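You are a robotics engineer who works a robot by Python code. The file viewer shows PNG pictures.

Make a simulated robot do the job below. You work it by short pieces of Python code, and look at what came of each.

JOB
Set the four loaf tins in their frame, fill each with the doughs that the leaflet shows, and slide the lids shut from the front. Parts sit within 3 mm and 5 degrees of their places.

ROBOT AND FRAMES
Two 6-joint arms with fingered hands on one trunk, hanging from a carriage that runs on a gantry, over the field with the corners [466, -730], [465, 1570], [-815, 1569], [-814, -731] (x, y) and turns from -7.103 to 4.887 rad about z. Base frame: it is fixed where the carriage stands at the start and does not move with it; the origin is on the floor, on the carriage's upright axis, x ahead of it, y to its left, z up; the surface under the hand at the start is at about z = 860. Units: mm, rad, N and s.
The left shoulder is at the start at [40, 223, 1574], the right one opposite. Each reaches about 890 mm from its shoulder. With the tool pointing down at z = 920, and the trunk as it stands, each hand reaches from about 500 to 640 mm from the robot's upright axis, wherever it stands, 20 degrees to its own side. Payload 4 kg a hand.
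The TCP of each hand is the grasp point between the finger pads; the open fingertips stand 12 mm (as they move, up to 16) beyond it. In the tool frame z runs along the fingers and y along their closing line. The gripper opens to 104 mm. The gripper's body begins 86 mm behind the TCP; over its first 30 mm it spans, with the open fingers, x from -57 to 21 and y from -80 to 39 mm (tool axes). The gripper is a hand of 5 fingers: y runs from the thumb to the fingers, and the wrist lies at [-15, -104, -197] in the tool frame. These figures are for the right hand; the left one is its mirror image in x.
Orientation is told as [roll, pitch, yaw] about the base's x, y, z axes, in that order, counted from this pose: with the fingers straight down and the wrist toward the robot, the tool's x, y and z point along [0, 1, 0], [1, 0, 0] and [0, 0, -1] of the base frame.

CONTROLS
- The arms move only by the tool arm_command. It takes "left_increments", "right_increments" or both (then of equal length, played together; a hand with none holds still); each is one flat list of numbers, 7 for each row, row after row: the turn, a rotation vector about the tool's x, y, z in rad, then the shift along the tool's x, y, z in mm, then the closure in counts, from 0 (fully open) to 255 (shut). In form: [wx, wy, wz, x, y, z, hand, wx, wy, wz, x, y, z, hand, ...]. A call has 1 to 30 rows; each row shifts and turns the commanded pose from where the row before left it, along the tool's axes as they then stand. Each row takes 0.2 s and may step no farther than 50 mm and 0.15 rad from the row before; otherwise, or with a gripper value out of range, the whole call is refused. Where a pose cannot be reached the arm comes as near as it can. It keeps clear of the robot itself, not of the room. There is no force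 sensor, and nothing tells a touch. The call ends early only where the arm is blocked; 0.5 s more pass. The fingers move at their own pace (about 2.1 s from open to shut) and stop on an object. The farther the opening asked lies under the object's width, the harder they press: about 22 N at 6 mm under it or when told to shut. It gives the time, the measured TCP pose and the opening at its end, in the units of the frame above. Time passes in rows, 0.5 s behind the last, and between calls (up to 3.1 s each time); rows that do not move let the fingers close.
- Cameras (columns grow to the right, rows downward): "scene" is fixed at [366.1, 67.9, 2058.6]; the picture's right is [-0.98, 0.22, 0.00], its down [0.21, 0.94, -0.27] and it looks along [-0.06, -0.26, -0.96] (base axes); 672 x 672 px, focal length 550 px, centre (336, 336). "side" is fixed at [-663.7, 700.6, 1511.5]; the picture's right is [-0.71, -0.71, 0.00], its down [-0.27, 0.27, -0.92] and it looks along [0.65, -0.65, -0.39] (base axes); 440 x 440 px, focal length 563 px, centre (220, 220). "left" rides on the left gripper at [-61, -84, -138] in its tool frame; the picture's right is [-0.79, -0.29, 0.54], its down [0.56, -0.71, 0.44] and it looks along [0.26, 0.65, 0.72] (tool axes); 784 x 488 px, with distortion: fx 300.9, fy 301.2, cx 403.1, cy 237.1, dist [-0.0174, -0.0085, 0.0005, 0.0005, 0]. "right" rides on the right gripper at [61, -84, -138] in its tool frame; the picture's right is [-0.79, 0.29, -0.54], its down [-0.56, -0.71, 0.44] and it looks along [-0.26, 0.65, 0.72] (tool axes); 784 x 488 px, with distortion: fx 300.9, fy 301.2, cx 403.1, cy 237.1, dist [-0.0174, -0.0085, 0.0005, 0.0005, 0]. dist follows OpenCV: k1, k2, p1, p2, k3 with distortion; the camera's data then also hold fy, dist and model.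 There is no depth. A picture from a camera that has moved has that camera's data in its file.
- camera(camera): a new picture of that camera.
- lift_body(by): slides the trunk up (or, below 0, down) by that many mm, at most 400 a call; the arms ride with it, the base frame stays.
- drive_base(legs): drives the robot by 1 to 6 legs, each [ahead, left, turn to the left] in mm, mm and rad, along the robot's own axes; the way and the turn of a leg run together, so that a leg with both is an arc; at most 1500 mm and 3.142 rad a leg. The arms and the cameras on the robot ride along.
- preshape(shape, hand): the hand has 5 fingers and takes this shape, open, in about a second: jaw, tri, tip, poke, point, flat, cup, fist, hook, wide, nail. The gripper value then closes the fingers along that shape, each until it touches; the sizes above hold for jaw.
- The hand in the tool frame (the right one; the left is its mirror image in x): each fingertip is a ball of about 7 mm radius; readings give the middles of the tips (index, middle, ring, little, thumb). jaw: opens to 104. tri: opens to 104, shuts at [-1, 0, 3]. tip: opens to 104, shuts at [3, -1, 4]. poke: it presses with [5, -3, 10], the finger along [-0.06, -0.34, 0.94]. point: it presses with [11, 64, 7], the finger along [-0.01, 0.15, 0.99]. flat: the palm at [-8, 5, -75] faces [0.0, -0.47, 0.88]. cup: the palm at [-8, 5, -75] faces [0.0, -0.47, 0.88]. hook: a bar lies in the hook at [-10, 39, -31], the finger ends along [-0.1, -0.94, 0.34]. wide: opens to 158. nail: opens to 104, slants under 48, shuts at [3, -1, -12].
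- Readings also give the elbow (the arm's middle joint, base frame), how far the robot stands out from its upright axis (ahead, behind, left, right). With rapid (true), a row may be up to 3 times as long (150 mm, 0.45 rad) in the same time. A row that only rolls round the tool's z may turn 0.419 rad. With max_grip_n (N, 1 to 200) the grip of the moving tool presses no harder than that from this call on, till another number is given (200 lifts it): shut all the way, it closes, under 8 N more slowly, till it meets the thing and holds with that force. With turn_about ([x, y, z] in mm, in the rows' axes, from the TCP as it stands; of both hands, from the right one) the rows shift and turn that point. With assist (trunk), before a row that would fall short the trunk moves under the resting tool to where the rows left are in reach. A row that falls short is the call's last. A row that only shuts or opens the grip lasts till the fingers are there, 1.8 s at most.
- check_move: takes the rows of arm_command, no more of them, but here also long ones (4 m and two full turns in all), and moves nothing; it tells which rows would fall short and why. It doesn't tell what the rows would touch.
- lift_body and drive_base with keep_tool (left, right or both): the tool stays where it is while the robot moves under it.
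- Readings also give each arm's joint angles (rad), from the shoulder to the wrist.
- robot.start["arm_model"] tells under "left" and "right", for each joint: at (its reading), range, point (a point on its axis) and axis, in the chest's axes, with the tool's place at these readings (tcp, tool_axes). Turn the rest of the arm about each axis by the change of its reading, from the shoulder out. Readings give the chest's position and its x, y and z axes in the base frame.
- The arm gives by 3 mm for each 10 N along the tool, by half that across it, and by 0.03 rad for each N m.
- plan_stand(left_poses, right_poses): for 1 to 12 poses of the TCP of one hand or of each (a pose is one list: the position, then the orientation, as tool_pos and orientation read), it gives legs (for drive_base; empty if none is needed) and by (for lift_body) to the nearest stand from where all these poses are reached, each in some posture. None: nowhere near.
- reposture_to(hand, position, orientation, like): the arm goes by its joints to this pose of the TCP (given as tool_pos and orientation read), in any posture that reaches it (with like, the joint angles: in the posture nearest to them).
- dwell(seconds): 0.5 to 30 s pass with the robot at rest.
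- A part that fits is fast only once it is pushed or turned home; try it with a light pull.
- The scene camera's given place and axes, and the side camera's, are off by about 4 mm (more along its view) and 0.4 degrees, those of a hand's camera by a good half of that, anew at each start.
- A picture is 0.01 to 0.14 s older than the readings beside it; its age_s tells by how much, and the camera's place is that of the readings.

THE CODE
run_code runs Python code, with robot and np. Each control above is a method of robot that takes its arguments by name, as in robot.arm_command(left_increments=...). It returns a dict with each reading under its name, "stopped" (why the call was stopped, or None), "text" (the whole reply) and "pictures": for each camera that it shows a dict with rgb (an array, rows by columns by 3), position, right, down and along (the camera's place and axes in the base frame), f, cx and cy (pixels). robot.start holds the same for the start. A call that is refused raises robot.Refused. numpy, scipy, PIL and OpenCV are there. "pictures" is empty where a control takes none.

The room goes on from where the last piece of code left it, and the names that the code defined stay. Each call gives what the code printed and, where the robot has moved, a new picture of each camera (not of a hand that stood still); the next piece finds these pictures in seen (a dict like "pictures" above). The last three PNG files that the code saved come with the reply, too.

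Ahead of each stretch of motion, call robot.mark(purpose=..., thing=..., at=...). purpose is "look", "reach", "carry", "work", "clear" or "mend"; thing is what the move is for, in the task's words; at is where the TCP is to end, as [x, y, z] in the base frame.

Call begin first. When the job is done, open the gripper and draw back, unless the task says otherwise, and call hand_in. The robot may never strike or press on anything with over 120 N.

Request:
begin()

```text
The code runs in /workdir/runs/start0.
clock: 0.0
left_tool_pos: [609.9, -51.0, 981.2]
left_orientation: [-0.001, 0.002, -0.001]
left_gripper_width: 103.7
left_shape: jaw
left_fingertips: [[-11.6, 58.2, 3.4], [10.1, 59.1, 3.9], [31.6, 59.1, 0.1], [55.3, 55.1, -17.3], [-0.1, -59.3, 1.8]]
left_joint angles: [0.77, -0.33, 0.0, 0.312, 2.473, 0.543, -2.505]
left_elbow: [287.0, 112.7, 1360.1]
right_tool_pos: [353.3, -468.2, 1112.1]
right_orientation: [-0.001, 0.001, 0.0]
right_gripper_width: 103.5
right_shape: jaw
right_fingertips: [[11.1, 58.0, 2.5], [-10.1, 59.0, 4.0], [-31.2, 58.7, 0.0], [-55.1, 55.4, -18.2], [0.2, -60.2, 1.7]]
right_joint angles: [-0.728, 1.131, 0.0, 2.004, 0.347, -0.545, 0.822]
right_elbow: [-36.1, -535.5, 1444.5]
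trunk travel left (down, up): [-747.0, 53.0]
robot x, y, heading: [0.4, 1.5, 0.002]
stands out: [686.0, 106.0, 293.0, 612.0]
chest position: [-0.9, -0.5, 1574.0]
chest axes: [[1.0, 0.0, 0.0], [0.0, 1.0, 0.0], [0.0, 0.0, 1.0]]
at 0 s; pictures: scene, right, left, side
```

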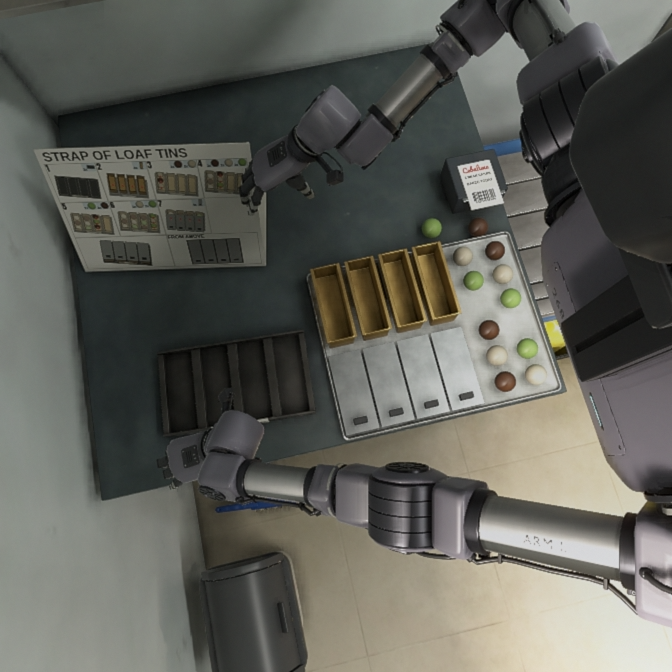

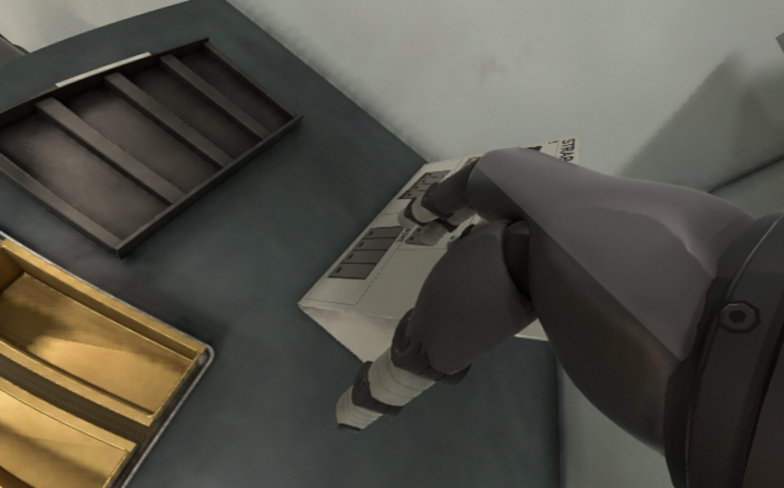

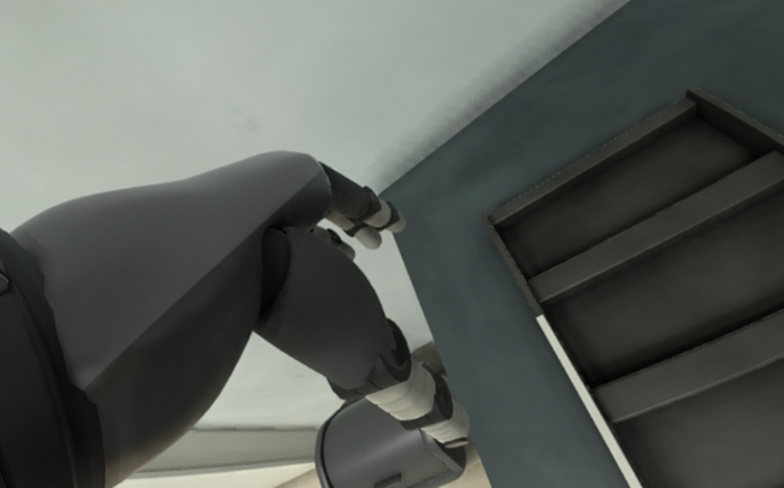

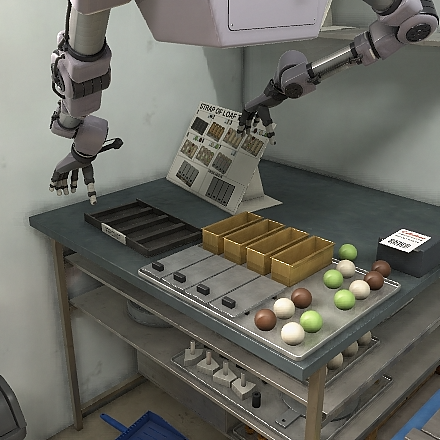

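```python
import numpy as np, cv2, json, os
from PIL import Image
print(robot.start.keys())
P=robot.start['pictures']
for k,v in P.items():
    print(k,{a:(b if a!='rgb' else b.shape) for a,b in v.items()})
print(robot.start['arm_model'])
def crop(img,x0,y0,x1,y1,s,name):
    im=Image.fromarray(np.asarray(img).astype(np.uint8)).crop((x0,y0,x1,y1))
    im=im.resize((int((x1-x0)*s),int((y1-y0)*s)),Image.LANCZOS); im.save(name)
crop(P['scene']['rgb'],25,130,285,285,5,'a.png')
crop(P['scene']['rgb'],140,200,580,460,3,'b.png')
crop(P['side']['rgb'],60,90,440,400,3.3,'c.png')
print(os.getcwd(),os.listdir('.'))
```

```text
dict_keys(['stopped', 'text', 'clock', 'left_tool_pos', 'left_orientation', 'left_gripper_width', 'left_shape', 'left_fingertips', 'left_joint angles', 'left_elbow', 'right_tool_pos', 'right_orientation', 'right_gripper_width', 'right_shape', 'right_fingertips', 'right_joint angles', 'right_elbow', 'trunk travel left (down, up)', 'robot x, y, heading', 'stands out', 'chest position', 'chest axes', 'pictures', 'arm_model'])
scene {'position': array([ 366.1,   67.9, 2058.6]), 'right': array([-0.9753,  0.2207,  0.    ]), 'down': array([ 0.2128,  0.9402, -0.2658]), 'along': array([-0.0587, -0.2593, -0.964 ]), 'f': 550.4, 'cx': 336.0, 'cy': 336.0, 'age_s': 0.054, 'rgb': (672, 672, 3)}
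right {'position': array([ 270.8, -408.1, 1249.4]), 'right': array([ 0.2883, -0.7885,  0.5432]), 'down': array([-0.706 , -0.5583, -0.4357]), 'along': array([ 0.6468, -0.2579, -0.7177]), 'f': 300.9, 'cx': 403.1, 'cy': 237.1, 'fy': 301.2, 'dist': array([-0.0174, -0.0085,  0.0005,  0.0005,  0.    ]), 'model': 'radial', 'age_s': 0.022, 'rgb': (488, 784, 3)}
left {'position': array([ 526.3, -112. , 1119.1]), 'right': array([-0.2888, -0.7885, -0.5429]), 'down': array([-0.7062,  0.5584, -0.4353]), 'along': array([ 0.6464,  0.2577, -0.7181]), 'f': 300.9, 'cx': 403.1, 'cy': 237.1, 'fy': 301.2, 'dist': array([-0.0174, -0.0085,  0.0005,  0.0005,  0.    ]), 'model': 'radial', 'age_s': 0.033, 'rgb': (488, 784, 3)}
side {'position': array([-663.7,  700.6, 1511.5]), 'right': array([-0.7086, -0.7056,  0.    ]), 'down': array([-0.2736,  0.2747, -0.9218]), 'along': array([ 0.6504, -0.6532, -0.3877]), 'f': 563.3, 'cx': 220.0, 'cy': 220.0, 'age_s': 0.04, 'rgb': (440, 440, 3)}
{'left': {'at': [0.76917, -0.32934, 0.0, 0.31241, 2.47313, 0.5435, -2.50525], 'range': [[-1.15192, 2.96706], [-0.40143, 2.56563], [0.0, 0.0], [0.03491, 2.51327], [-2.86234, 2.86234], [-2.00713, 2.00713], [-3.00197, 3.00197]], 'point': [[40.0, 152.4, 0.0], [40.0, 223.0, 0.0], [107.9, 189.6, -70.2], [288.2, 111.7, -212.9], [357.4, 78.3, -282.1], [505.6, -36.7, -395.4], [538.7, -36.7, -439.3]], 'axis': [[0.0, -1.0, 0.0], [0.7185, 0.0, 0.6955], [0.0, 0.0, 0.0], [-0.2249, -0.9463, 0.2324], [-0.8471, 0.3077, 0.4332], [0.4749, 0.8042, 0.3574], [-0.6018, 0.0004, 0.7987]], 'slides': [False, False, False, False, False, False, False], 'tcp': [610.0, -51.8, -592.7], 'tool_axes': [[0.0003, 1.0, -0.0003], [1.0, -0.0003, -0.0001], [-0.0001, -0.0003, -1.0]]}, 'right': {'at': [-0.7285, 1.1308, 0.0, 2.00381, 0.34802, -0.54454, 0.82222],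 'range': [[-1.15192, 2.96706], [-0.40143, 2.56563], [0.0, 0.0], [0.03491, 2.51327], [-2.86234, 2.86234], [-2.00713, 2.00713], [-3.00197, 3.00197]], 'point': [[40.0, -152.3, 0.0], [40.0, -223.0, 0.0], [10.7, -316.4, -32.8], [-35.0, -534.3, -129.5], [45.4, -521.7, -193.3], [249.3, -484.5, -264.6], [282.4, -484.5, -308.5]], 'axis': [[0.0, -1.0, 0.0], [-0.7462, 0.0, 0.6657], [0.0, 0.0, 0.0], [0.6023, -0.426, 0.6751], [0.7963, 0.3796, -0.4709], [0.5852, -0.6805, 0.441], [0.6018, 0.0, -0.7986]], 'slides': [False, False, False, False, False, False, False], 'tcp': [353.7, -469.5, -461.8], 'tool_axes': [[0.0, 1.0, 0.0], [1.0, 0.0, 0.0], [0.0, 0.0, -1.0]]}}
/workdir/runs/start0 ['now.json', '.link', '.new', 'a.png', '.mark', 'c.png', '.shown', 'printed.txt', 'pics', 'b.png']
at 0 s; pictures: a.png, b.png, c.png
```

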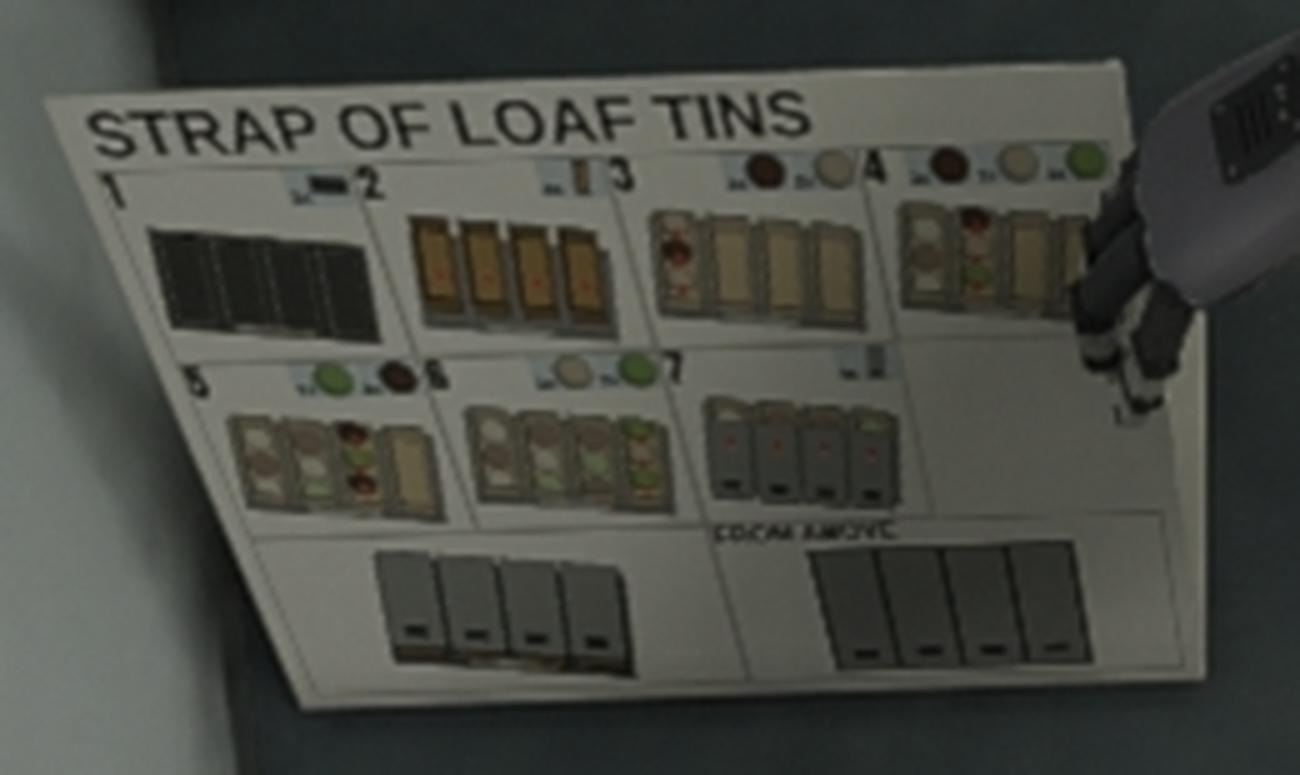

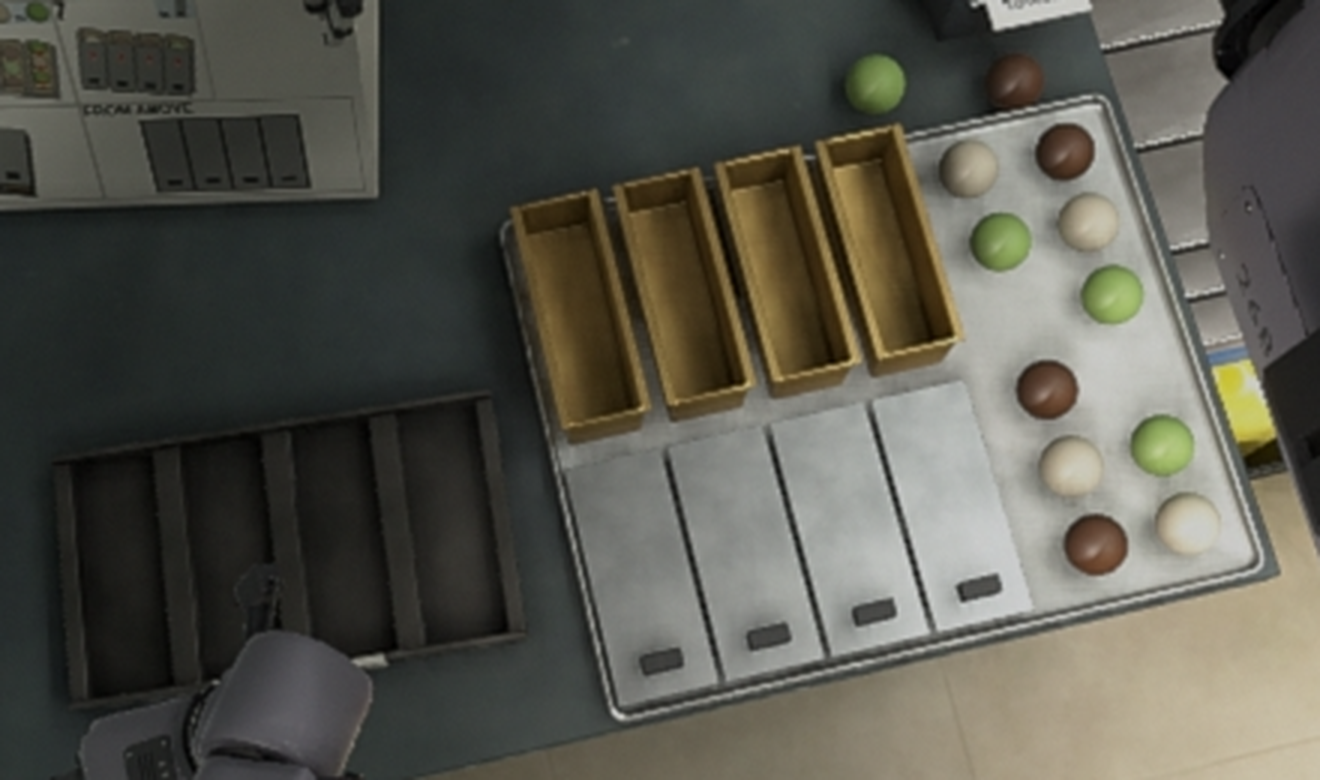

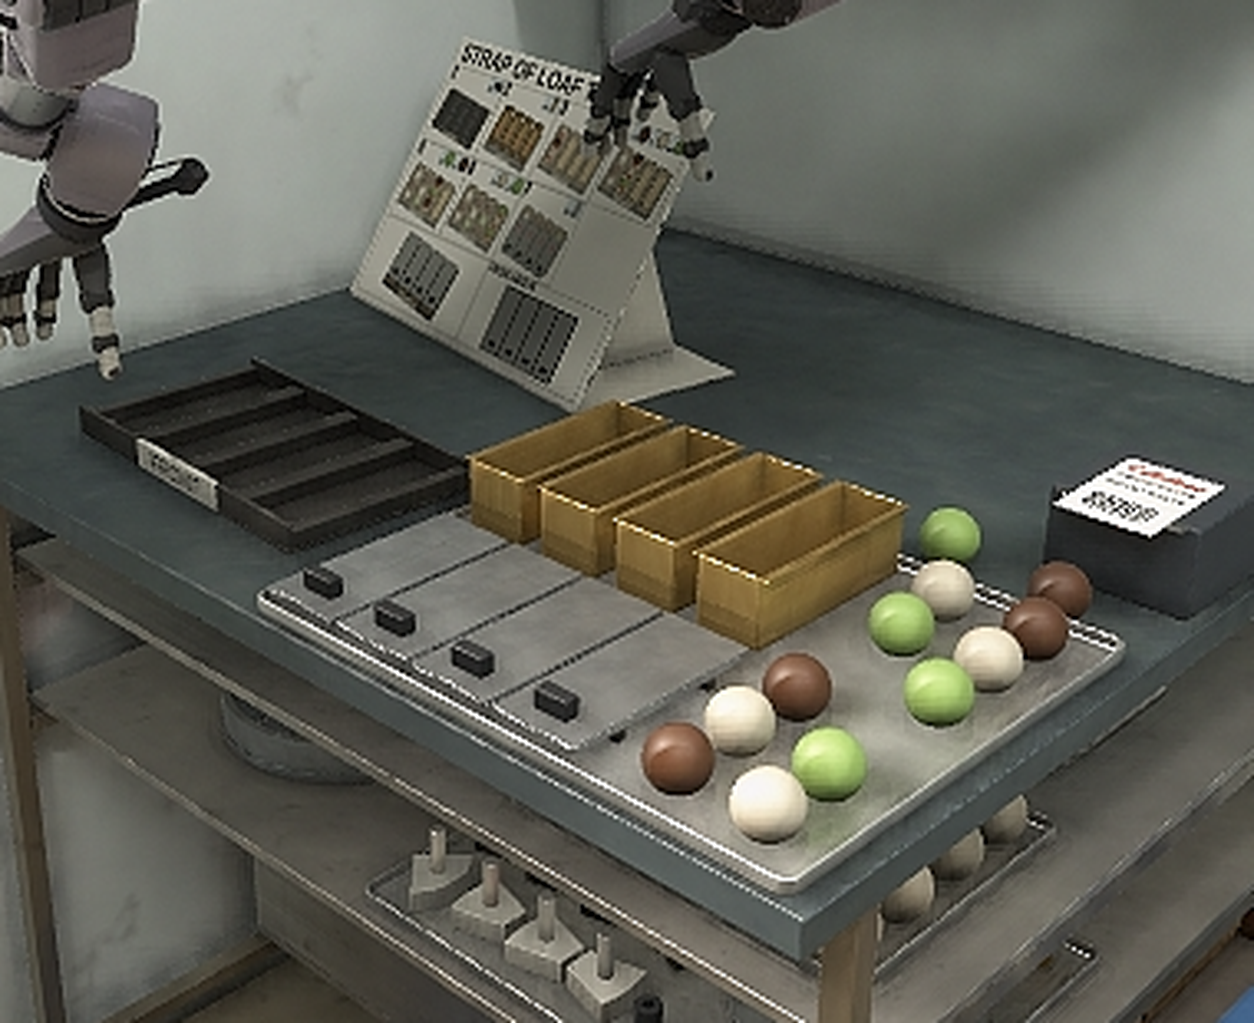

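```python
def shot(cam,n=1):
    ims=[]
    for i in range(n):
        r=robot.camera(camera=cam); p=r['pictures'][cam]; ims.append(p['rgb'].astype(float))
    p=dict(p); p['rgb']=np.mean(ims,0); return p
S0=shot('scene',8); D0=shot('side',8); R0=shot('right',4); L0=shot('left',4)
def crop(img,x0,y0,x1,y1,s,name,gain=1.0,gamma=1.0,ret=False,interp=cv2.INTER_CUBIC):
    a=np.asarray(img).astype(np.float32)[y0:y1,x0:x1]
    a=cv2.resize(a,None,fx=s,fy=s,interpolation=interp)
    a=255*np.clip(a*gain/255,0,1)**gamma
    a=a.astype(np.uint8)
    if name: Image.fromarray(a).save(name)
    if ret: return a
crop(S0['rgb'],140,150,260,210,11,'a.png',1.7)
crop(S0['rgb'],60,195,220,245,9,'b.png',1.7)
crop(D0['rgb'],160,95,285,220,9,'c.png',1.4)
print(robot.camera(camera='scene')['clock'] if 'clock' in robot.camera(camera='scene') else None)
```

```text
None
at 0 s; pictures: a.png, b.png, c.png
```

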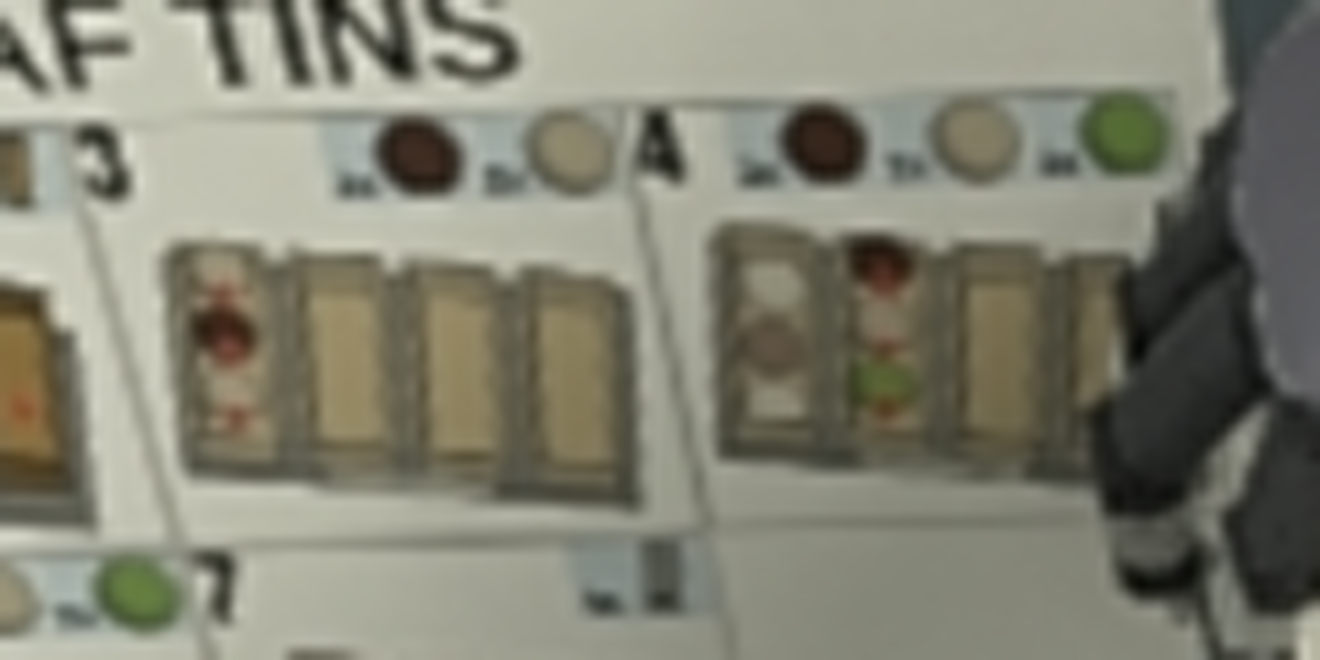

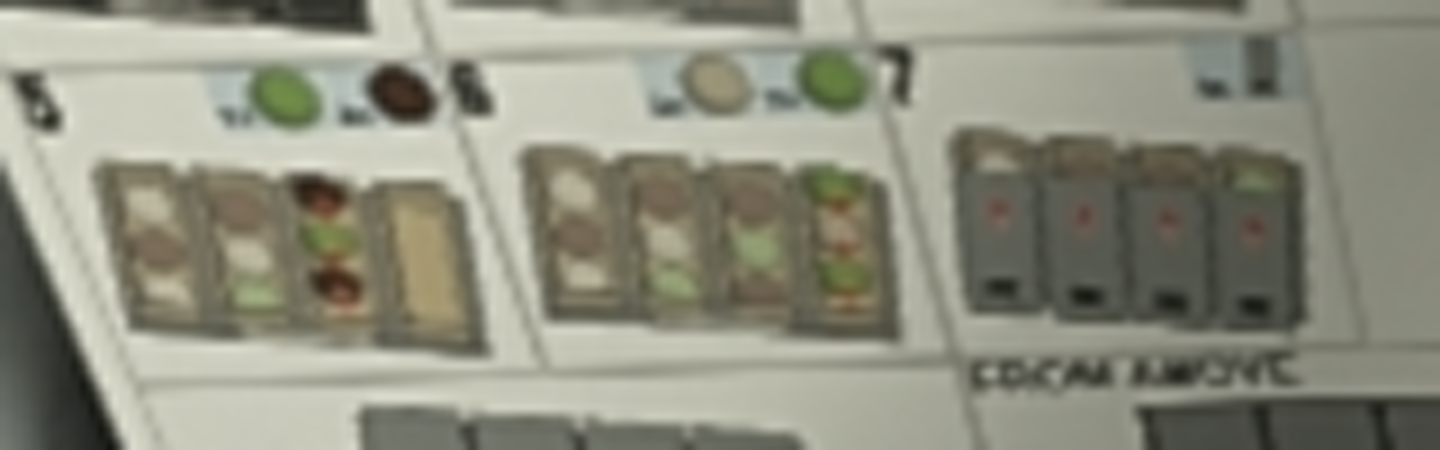

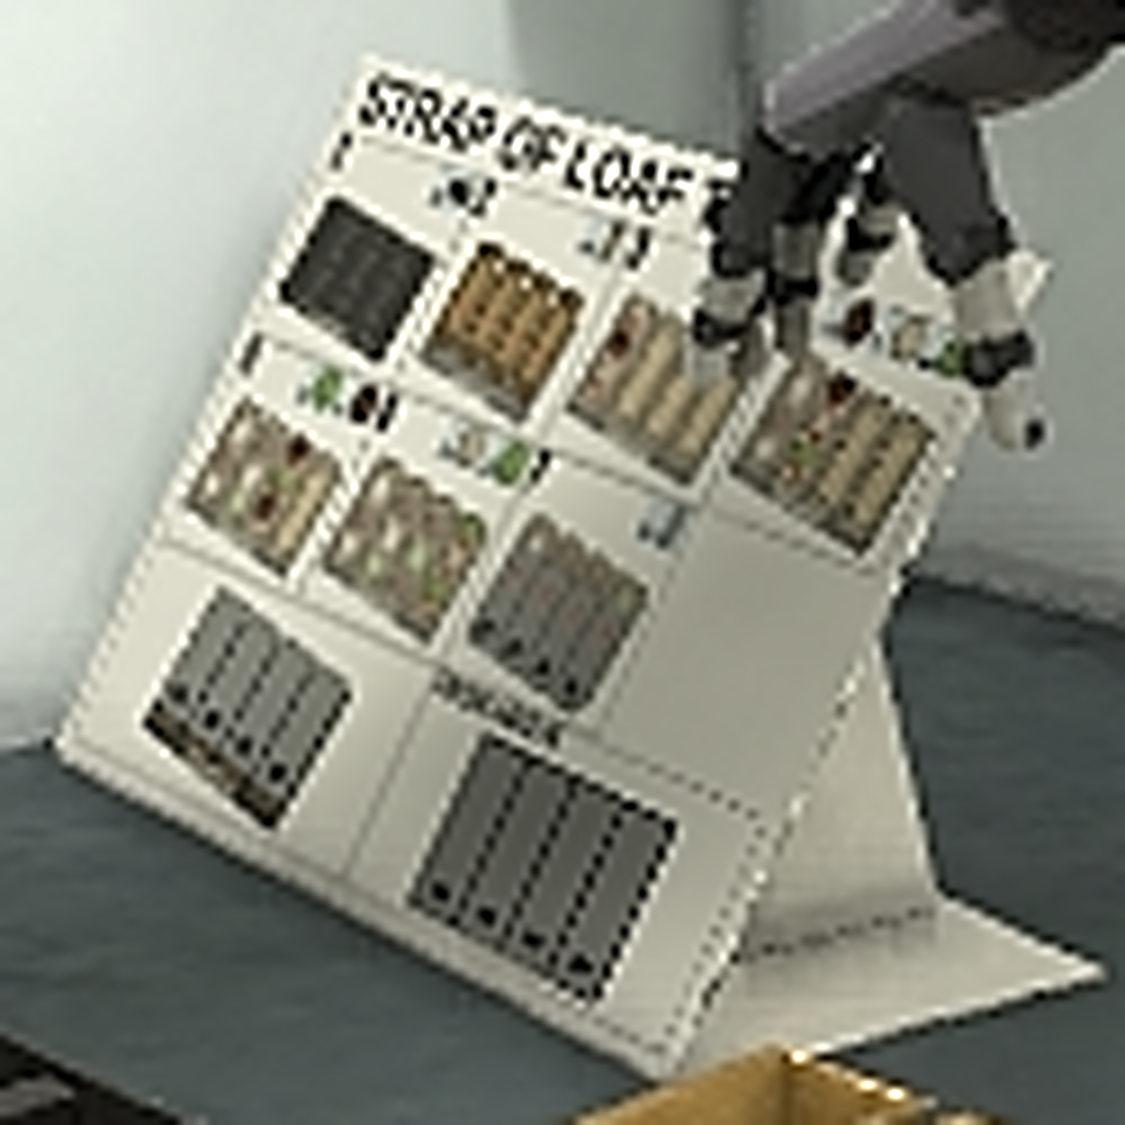

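```python
def ray(p,u,v):
    if 'dist' in p:
        K=np.array([[p['f'],0,p['cx']],[0,p['fy'],p['cy']],[0,0,1]])
        x,y=cv2.undistortPoints(np.array([[[u,v]]],float),K,np.array(p['dist'],float))[0,0]
    else:
        x=(u-p['cx'])/p['f']; y=(v-p['cy'])/p['f']
    d=x*np.array(p['right'])+y*np.array(p['down'])+np.array(p['along'])
    return np.array(p['position'],float),d/np.linalg.norm(d)
def onz(p,u,v,z):
    o,d=ray(p,u,v); return o+d*(z-o[2])/d[2]
def proj(p,X):
    X=np.atleast_2d(np.array(X,float))-np.array(p['position'])
    z=X@np.array(p['along']); x=X@np.array(p['right'])/z; y=X@np.array(p['down'])/z
    if 'dist' in p:
        k1,k2,p1,p2,k3=p['dist']; r2=x*x+y*y; q=1+k1*r2+k2*r2*r2+k3*r2**3
        x,y=x*q+2*p1*x*y+p2*(r2+2*x*x), y*q+p1*(r2+2*y*y)+2*p2*x*y
    return np.stack([p['f']*x+p['cx'],p.get('fy',p['f'])*y+p['cy']],1)
def tri(*obs):
    A=np.zeros((3,3));b=np.zeros(3);rs=[]
    for p,u,v in obs:
        o,d=ray(p,u,v); M=np.eye(3)-np.outer(d,d); A+=M;b+=M@o; rs.append((o,M))
    X=np.linalg.solve(A,b); return X,[round(float(np.linalg.norm(M@(X-o))),1) for o,M in rs]
def gcrop(p,x0,y0,x1,y1,s,name,gain=1.0,gamma=1.0,step=10,pts=None,lines=None):
    a=crop(p['rgb'],x0,y0,x1,y1,s,None,gain,gamma,True).copy()
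    f=lambda u,v:(int(round((u-x0+0.5)*s-0.5)),int(round((v-y0+0.5)*s-0.5)))
    if step:
      for u in range((x0//step+1)*step,x1,step):
        X=f(u,0)[0]; cv2.line(a,(X,0),(X,8),(255,255,0),1); cv2.putText(a,str(u),(X-12,20),0,0.38,(255,255,0),1)
      for v in range((y0//step+1)*step,y1,step):
        Y=f(0,v)[1]; cv2.line(a,(0,Y),(8,Y),(255,255,0),1); cv2.putText(a,str(v),(10,Y+4),0,0.38,(255,255,0),1)
    if pts is not None:
        for u,v in proj(p,pts): cv2.drawMarker(a,f(u,v),(255,0,255),cv2.MARKER_CROSS,9,1)
    if lines is not None:
        for A,B in lines:
            q=proj(p,np.linspace(A,B,12))
            for i in range(11): cv2.line(a,f(*q[i]),f(*q[i+1]),(0,255,255),1,cv2.LINE_AA)
    Image.fromarray(a).save(name)
np.set_printoptions(precision=1,suppress=True,linewidth=160)
gcrop(S0,300,230,470,360,8,'a.png',1.2)
gcrop(D0,195,200,345,295,9,'b.png',1.2)
gcrop(D0,130,245,290,325,9,'c.png',1.2)
```

```text
at 0 s; pictures: a.png, b.png, c.png
```

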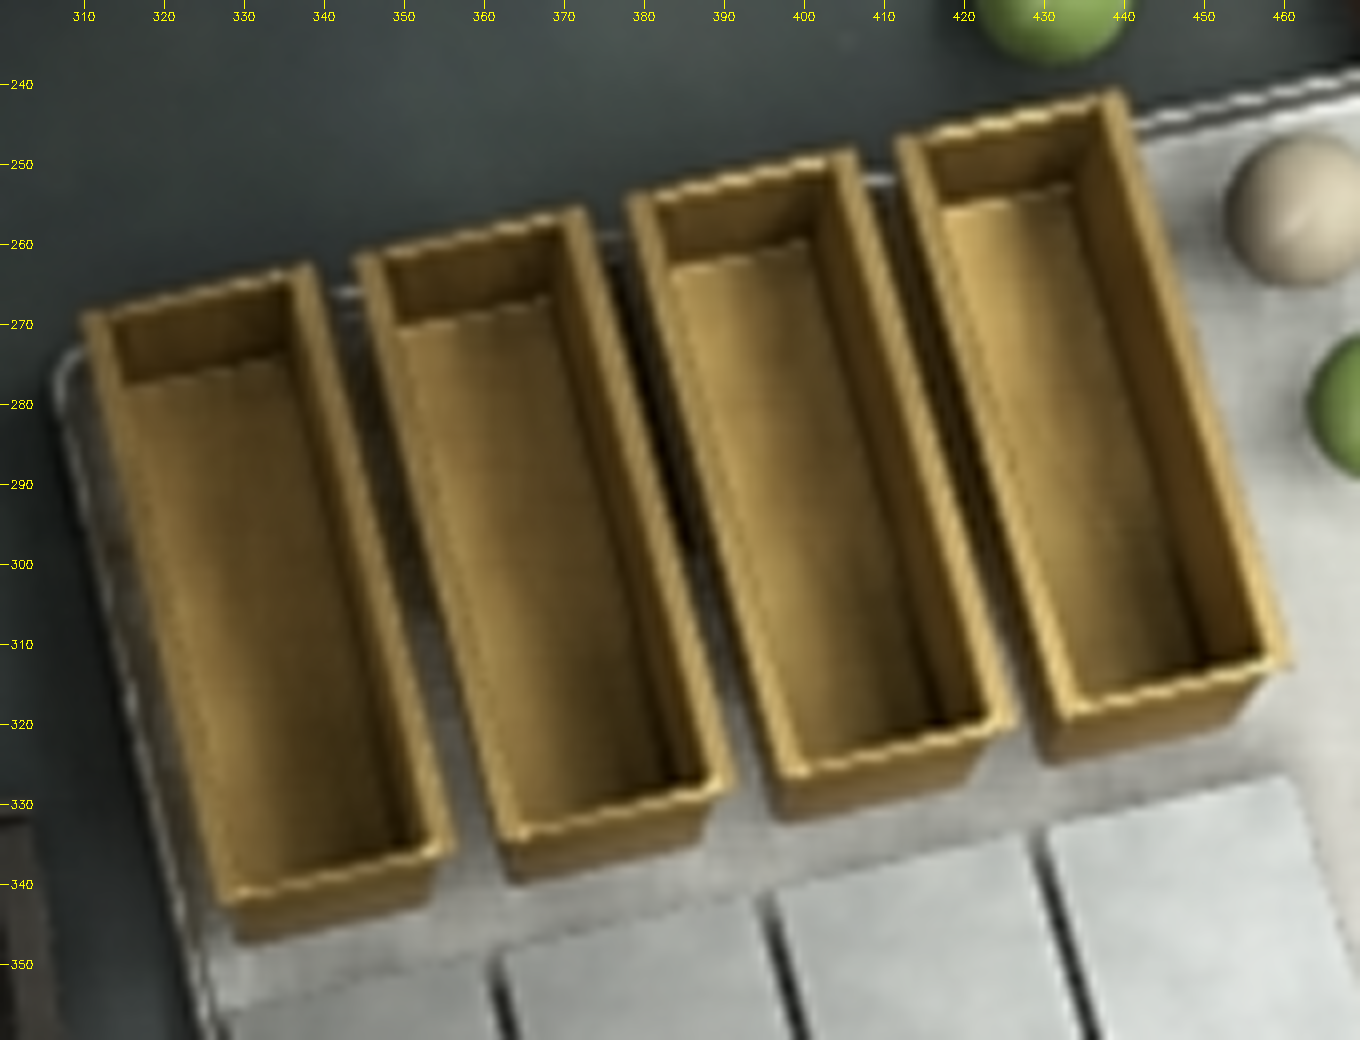

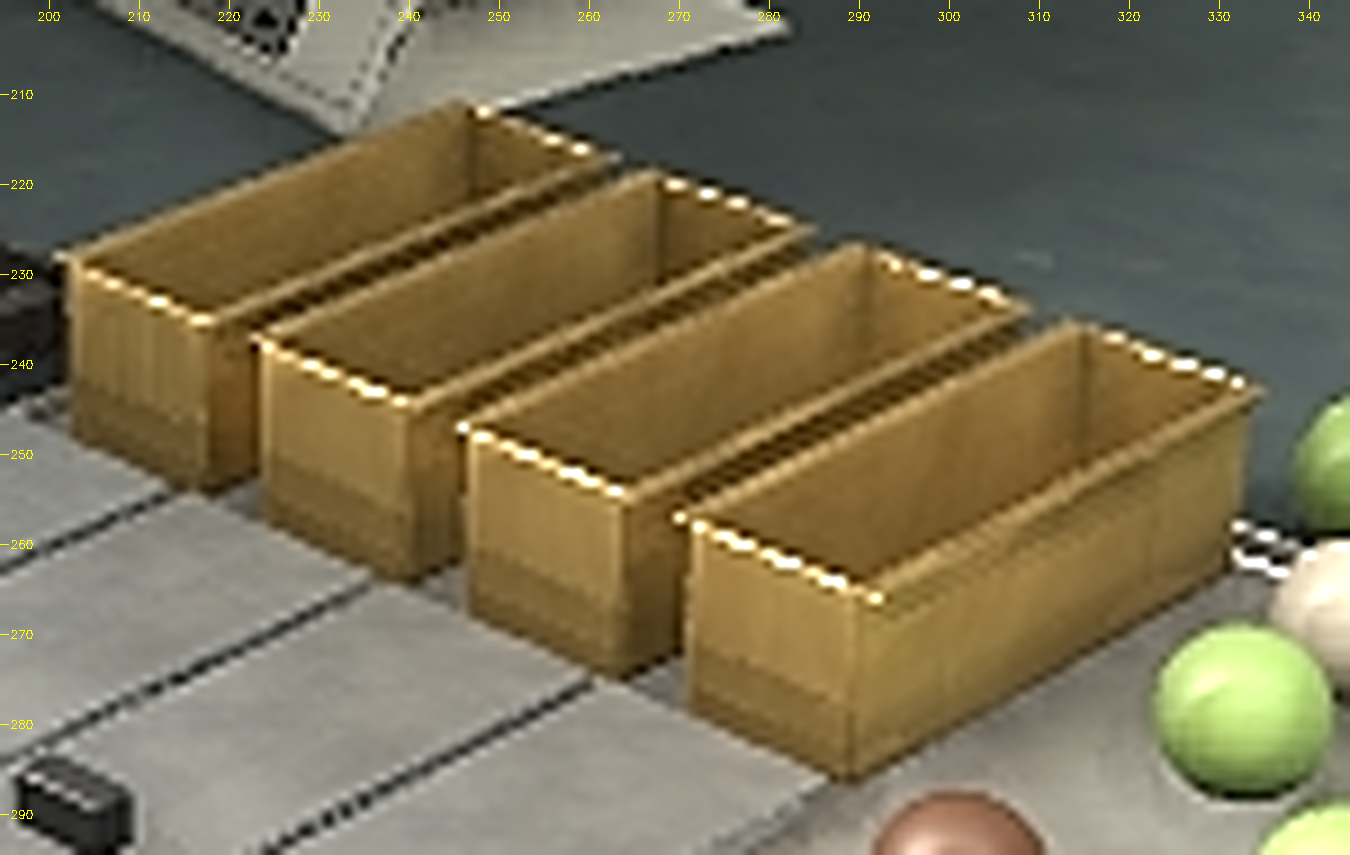

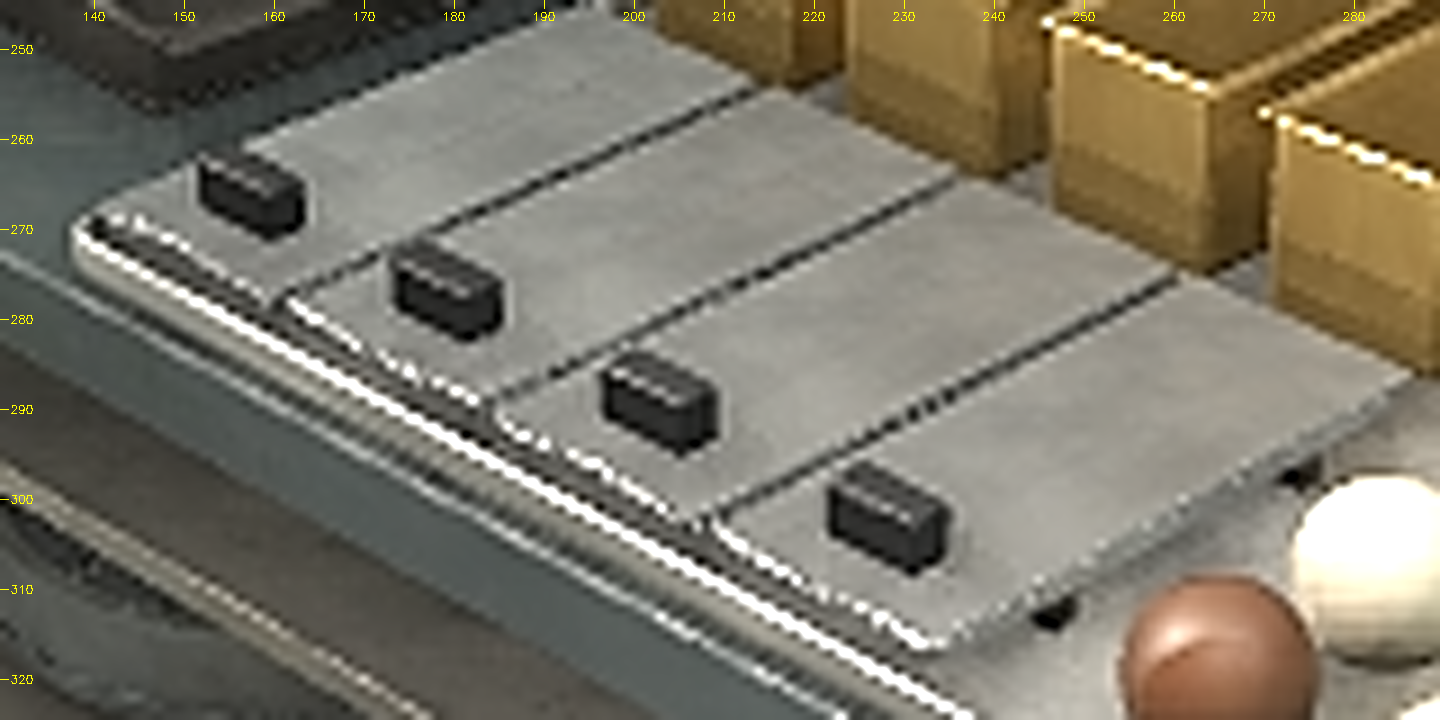

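```python
gcrop(S0,150,320,325,445,8,'a.png',2.2,0.8)
gcrop(D0,75,190,215,265,10,'b.png',2.0,0.8)
gcrop(S0,315,315,500,445,7,'c.png',1.0)
```

```text
at 0 s; pictures: a.png, b.png, c.png
```

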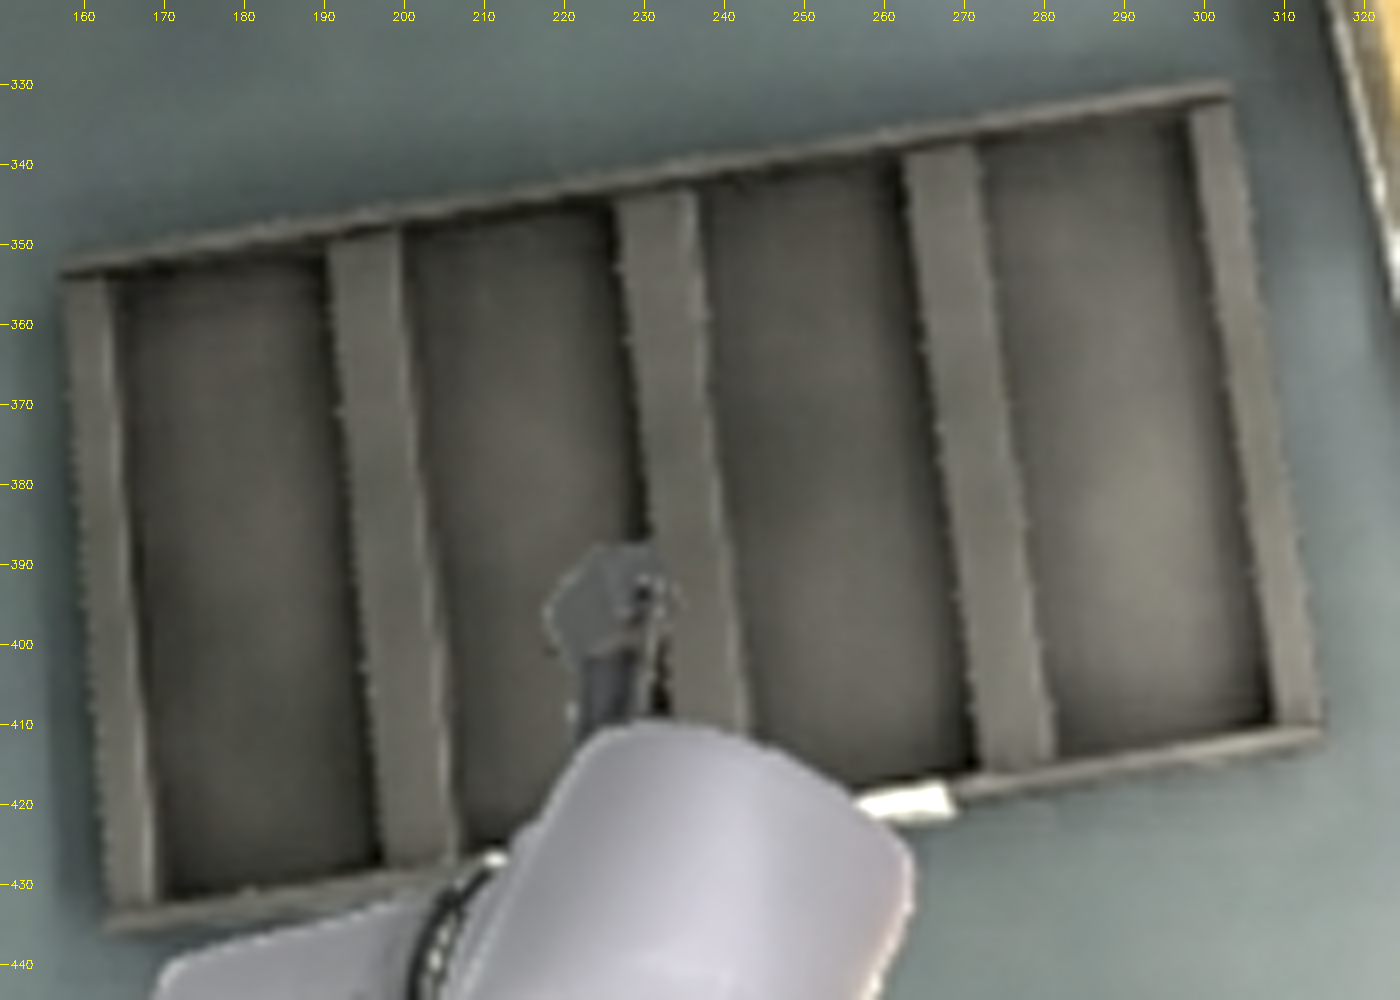

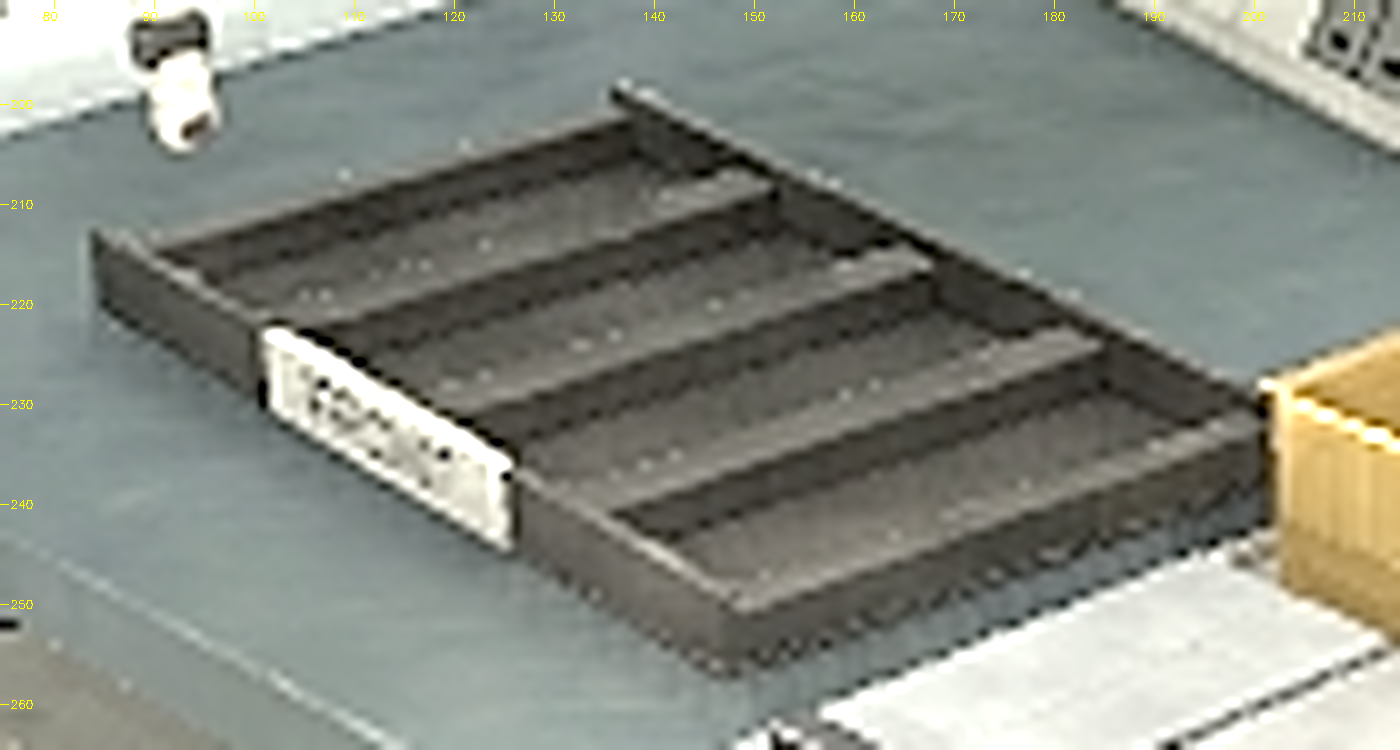

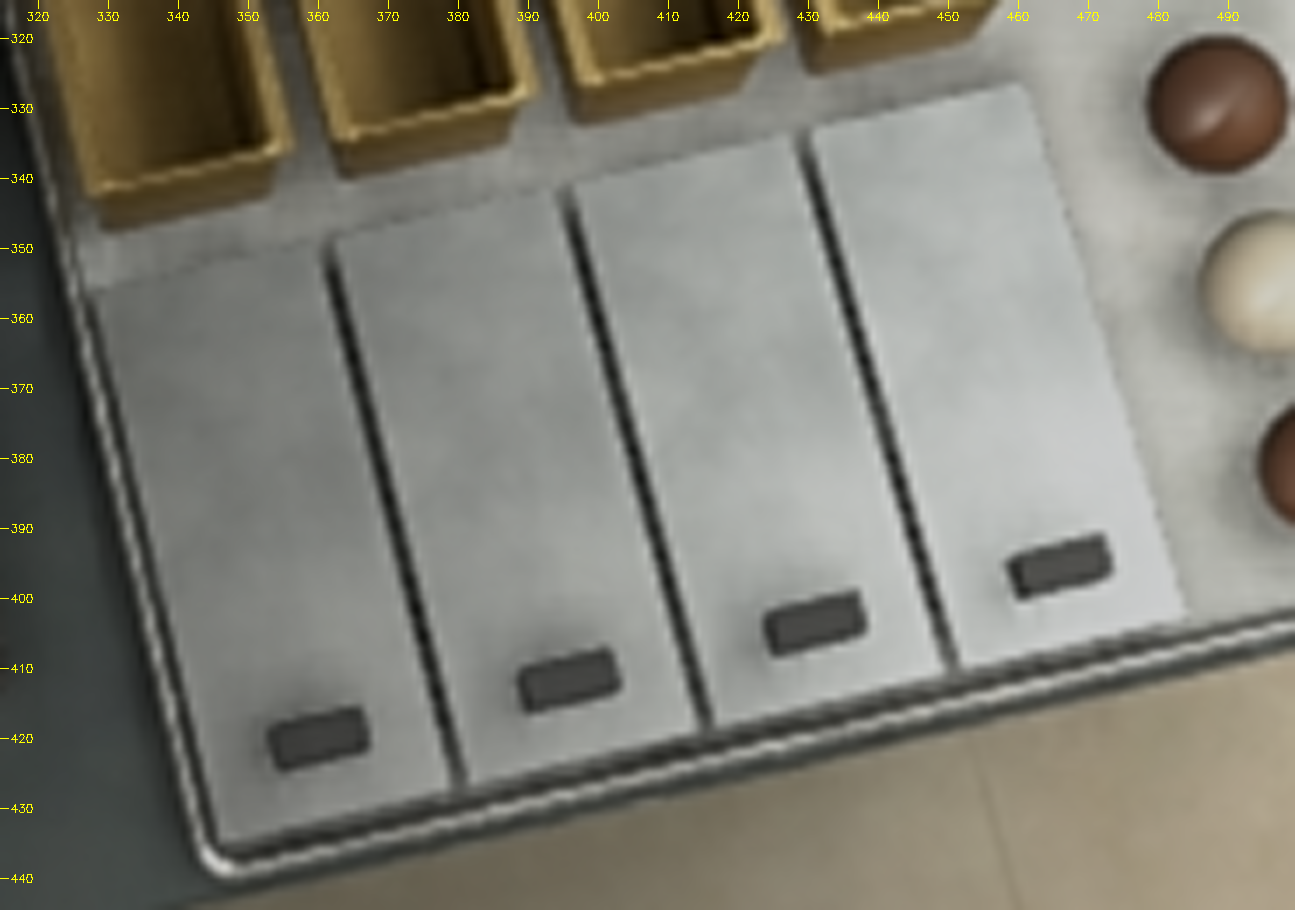

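```python
gcrop(R0,0,20,320,280,4,'a.png',1.8,0.8,step=20)
gcrop(L0,470,70,784,488,3,'b.png',2.2,0.8,step=20)
gcrop(R0,0,220,240,488,4,'c.png',1.0,step=20)
```

```text
at 0 s; pictures: a.png, b.png, c.png
```

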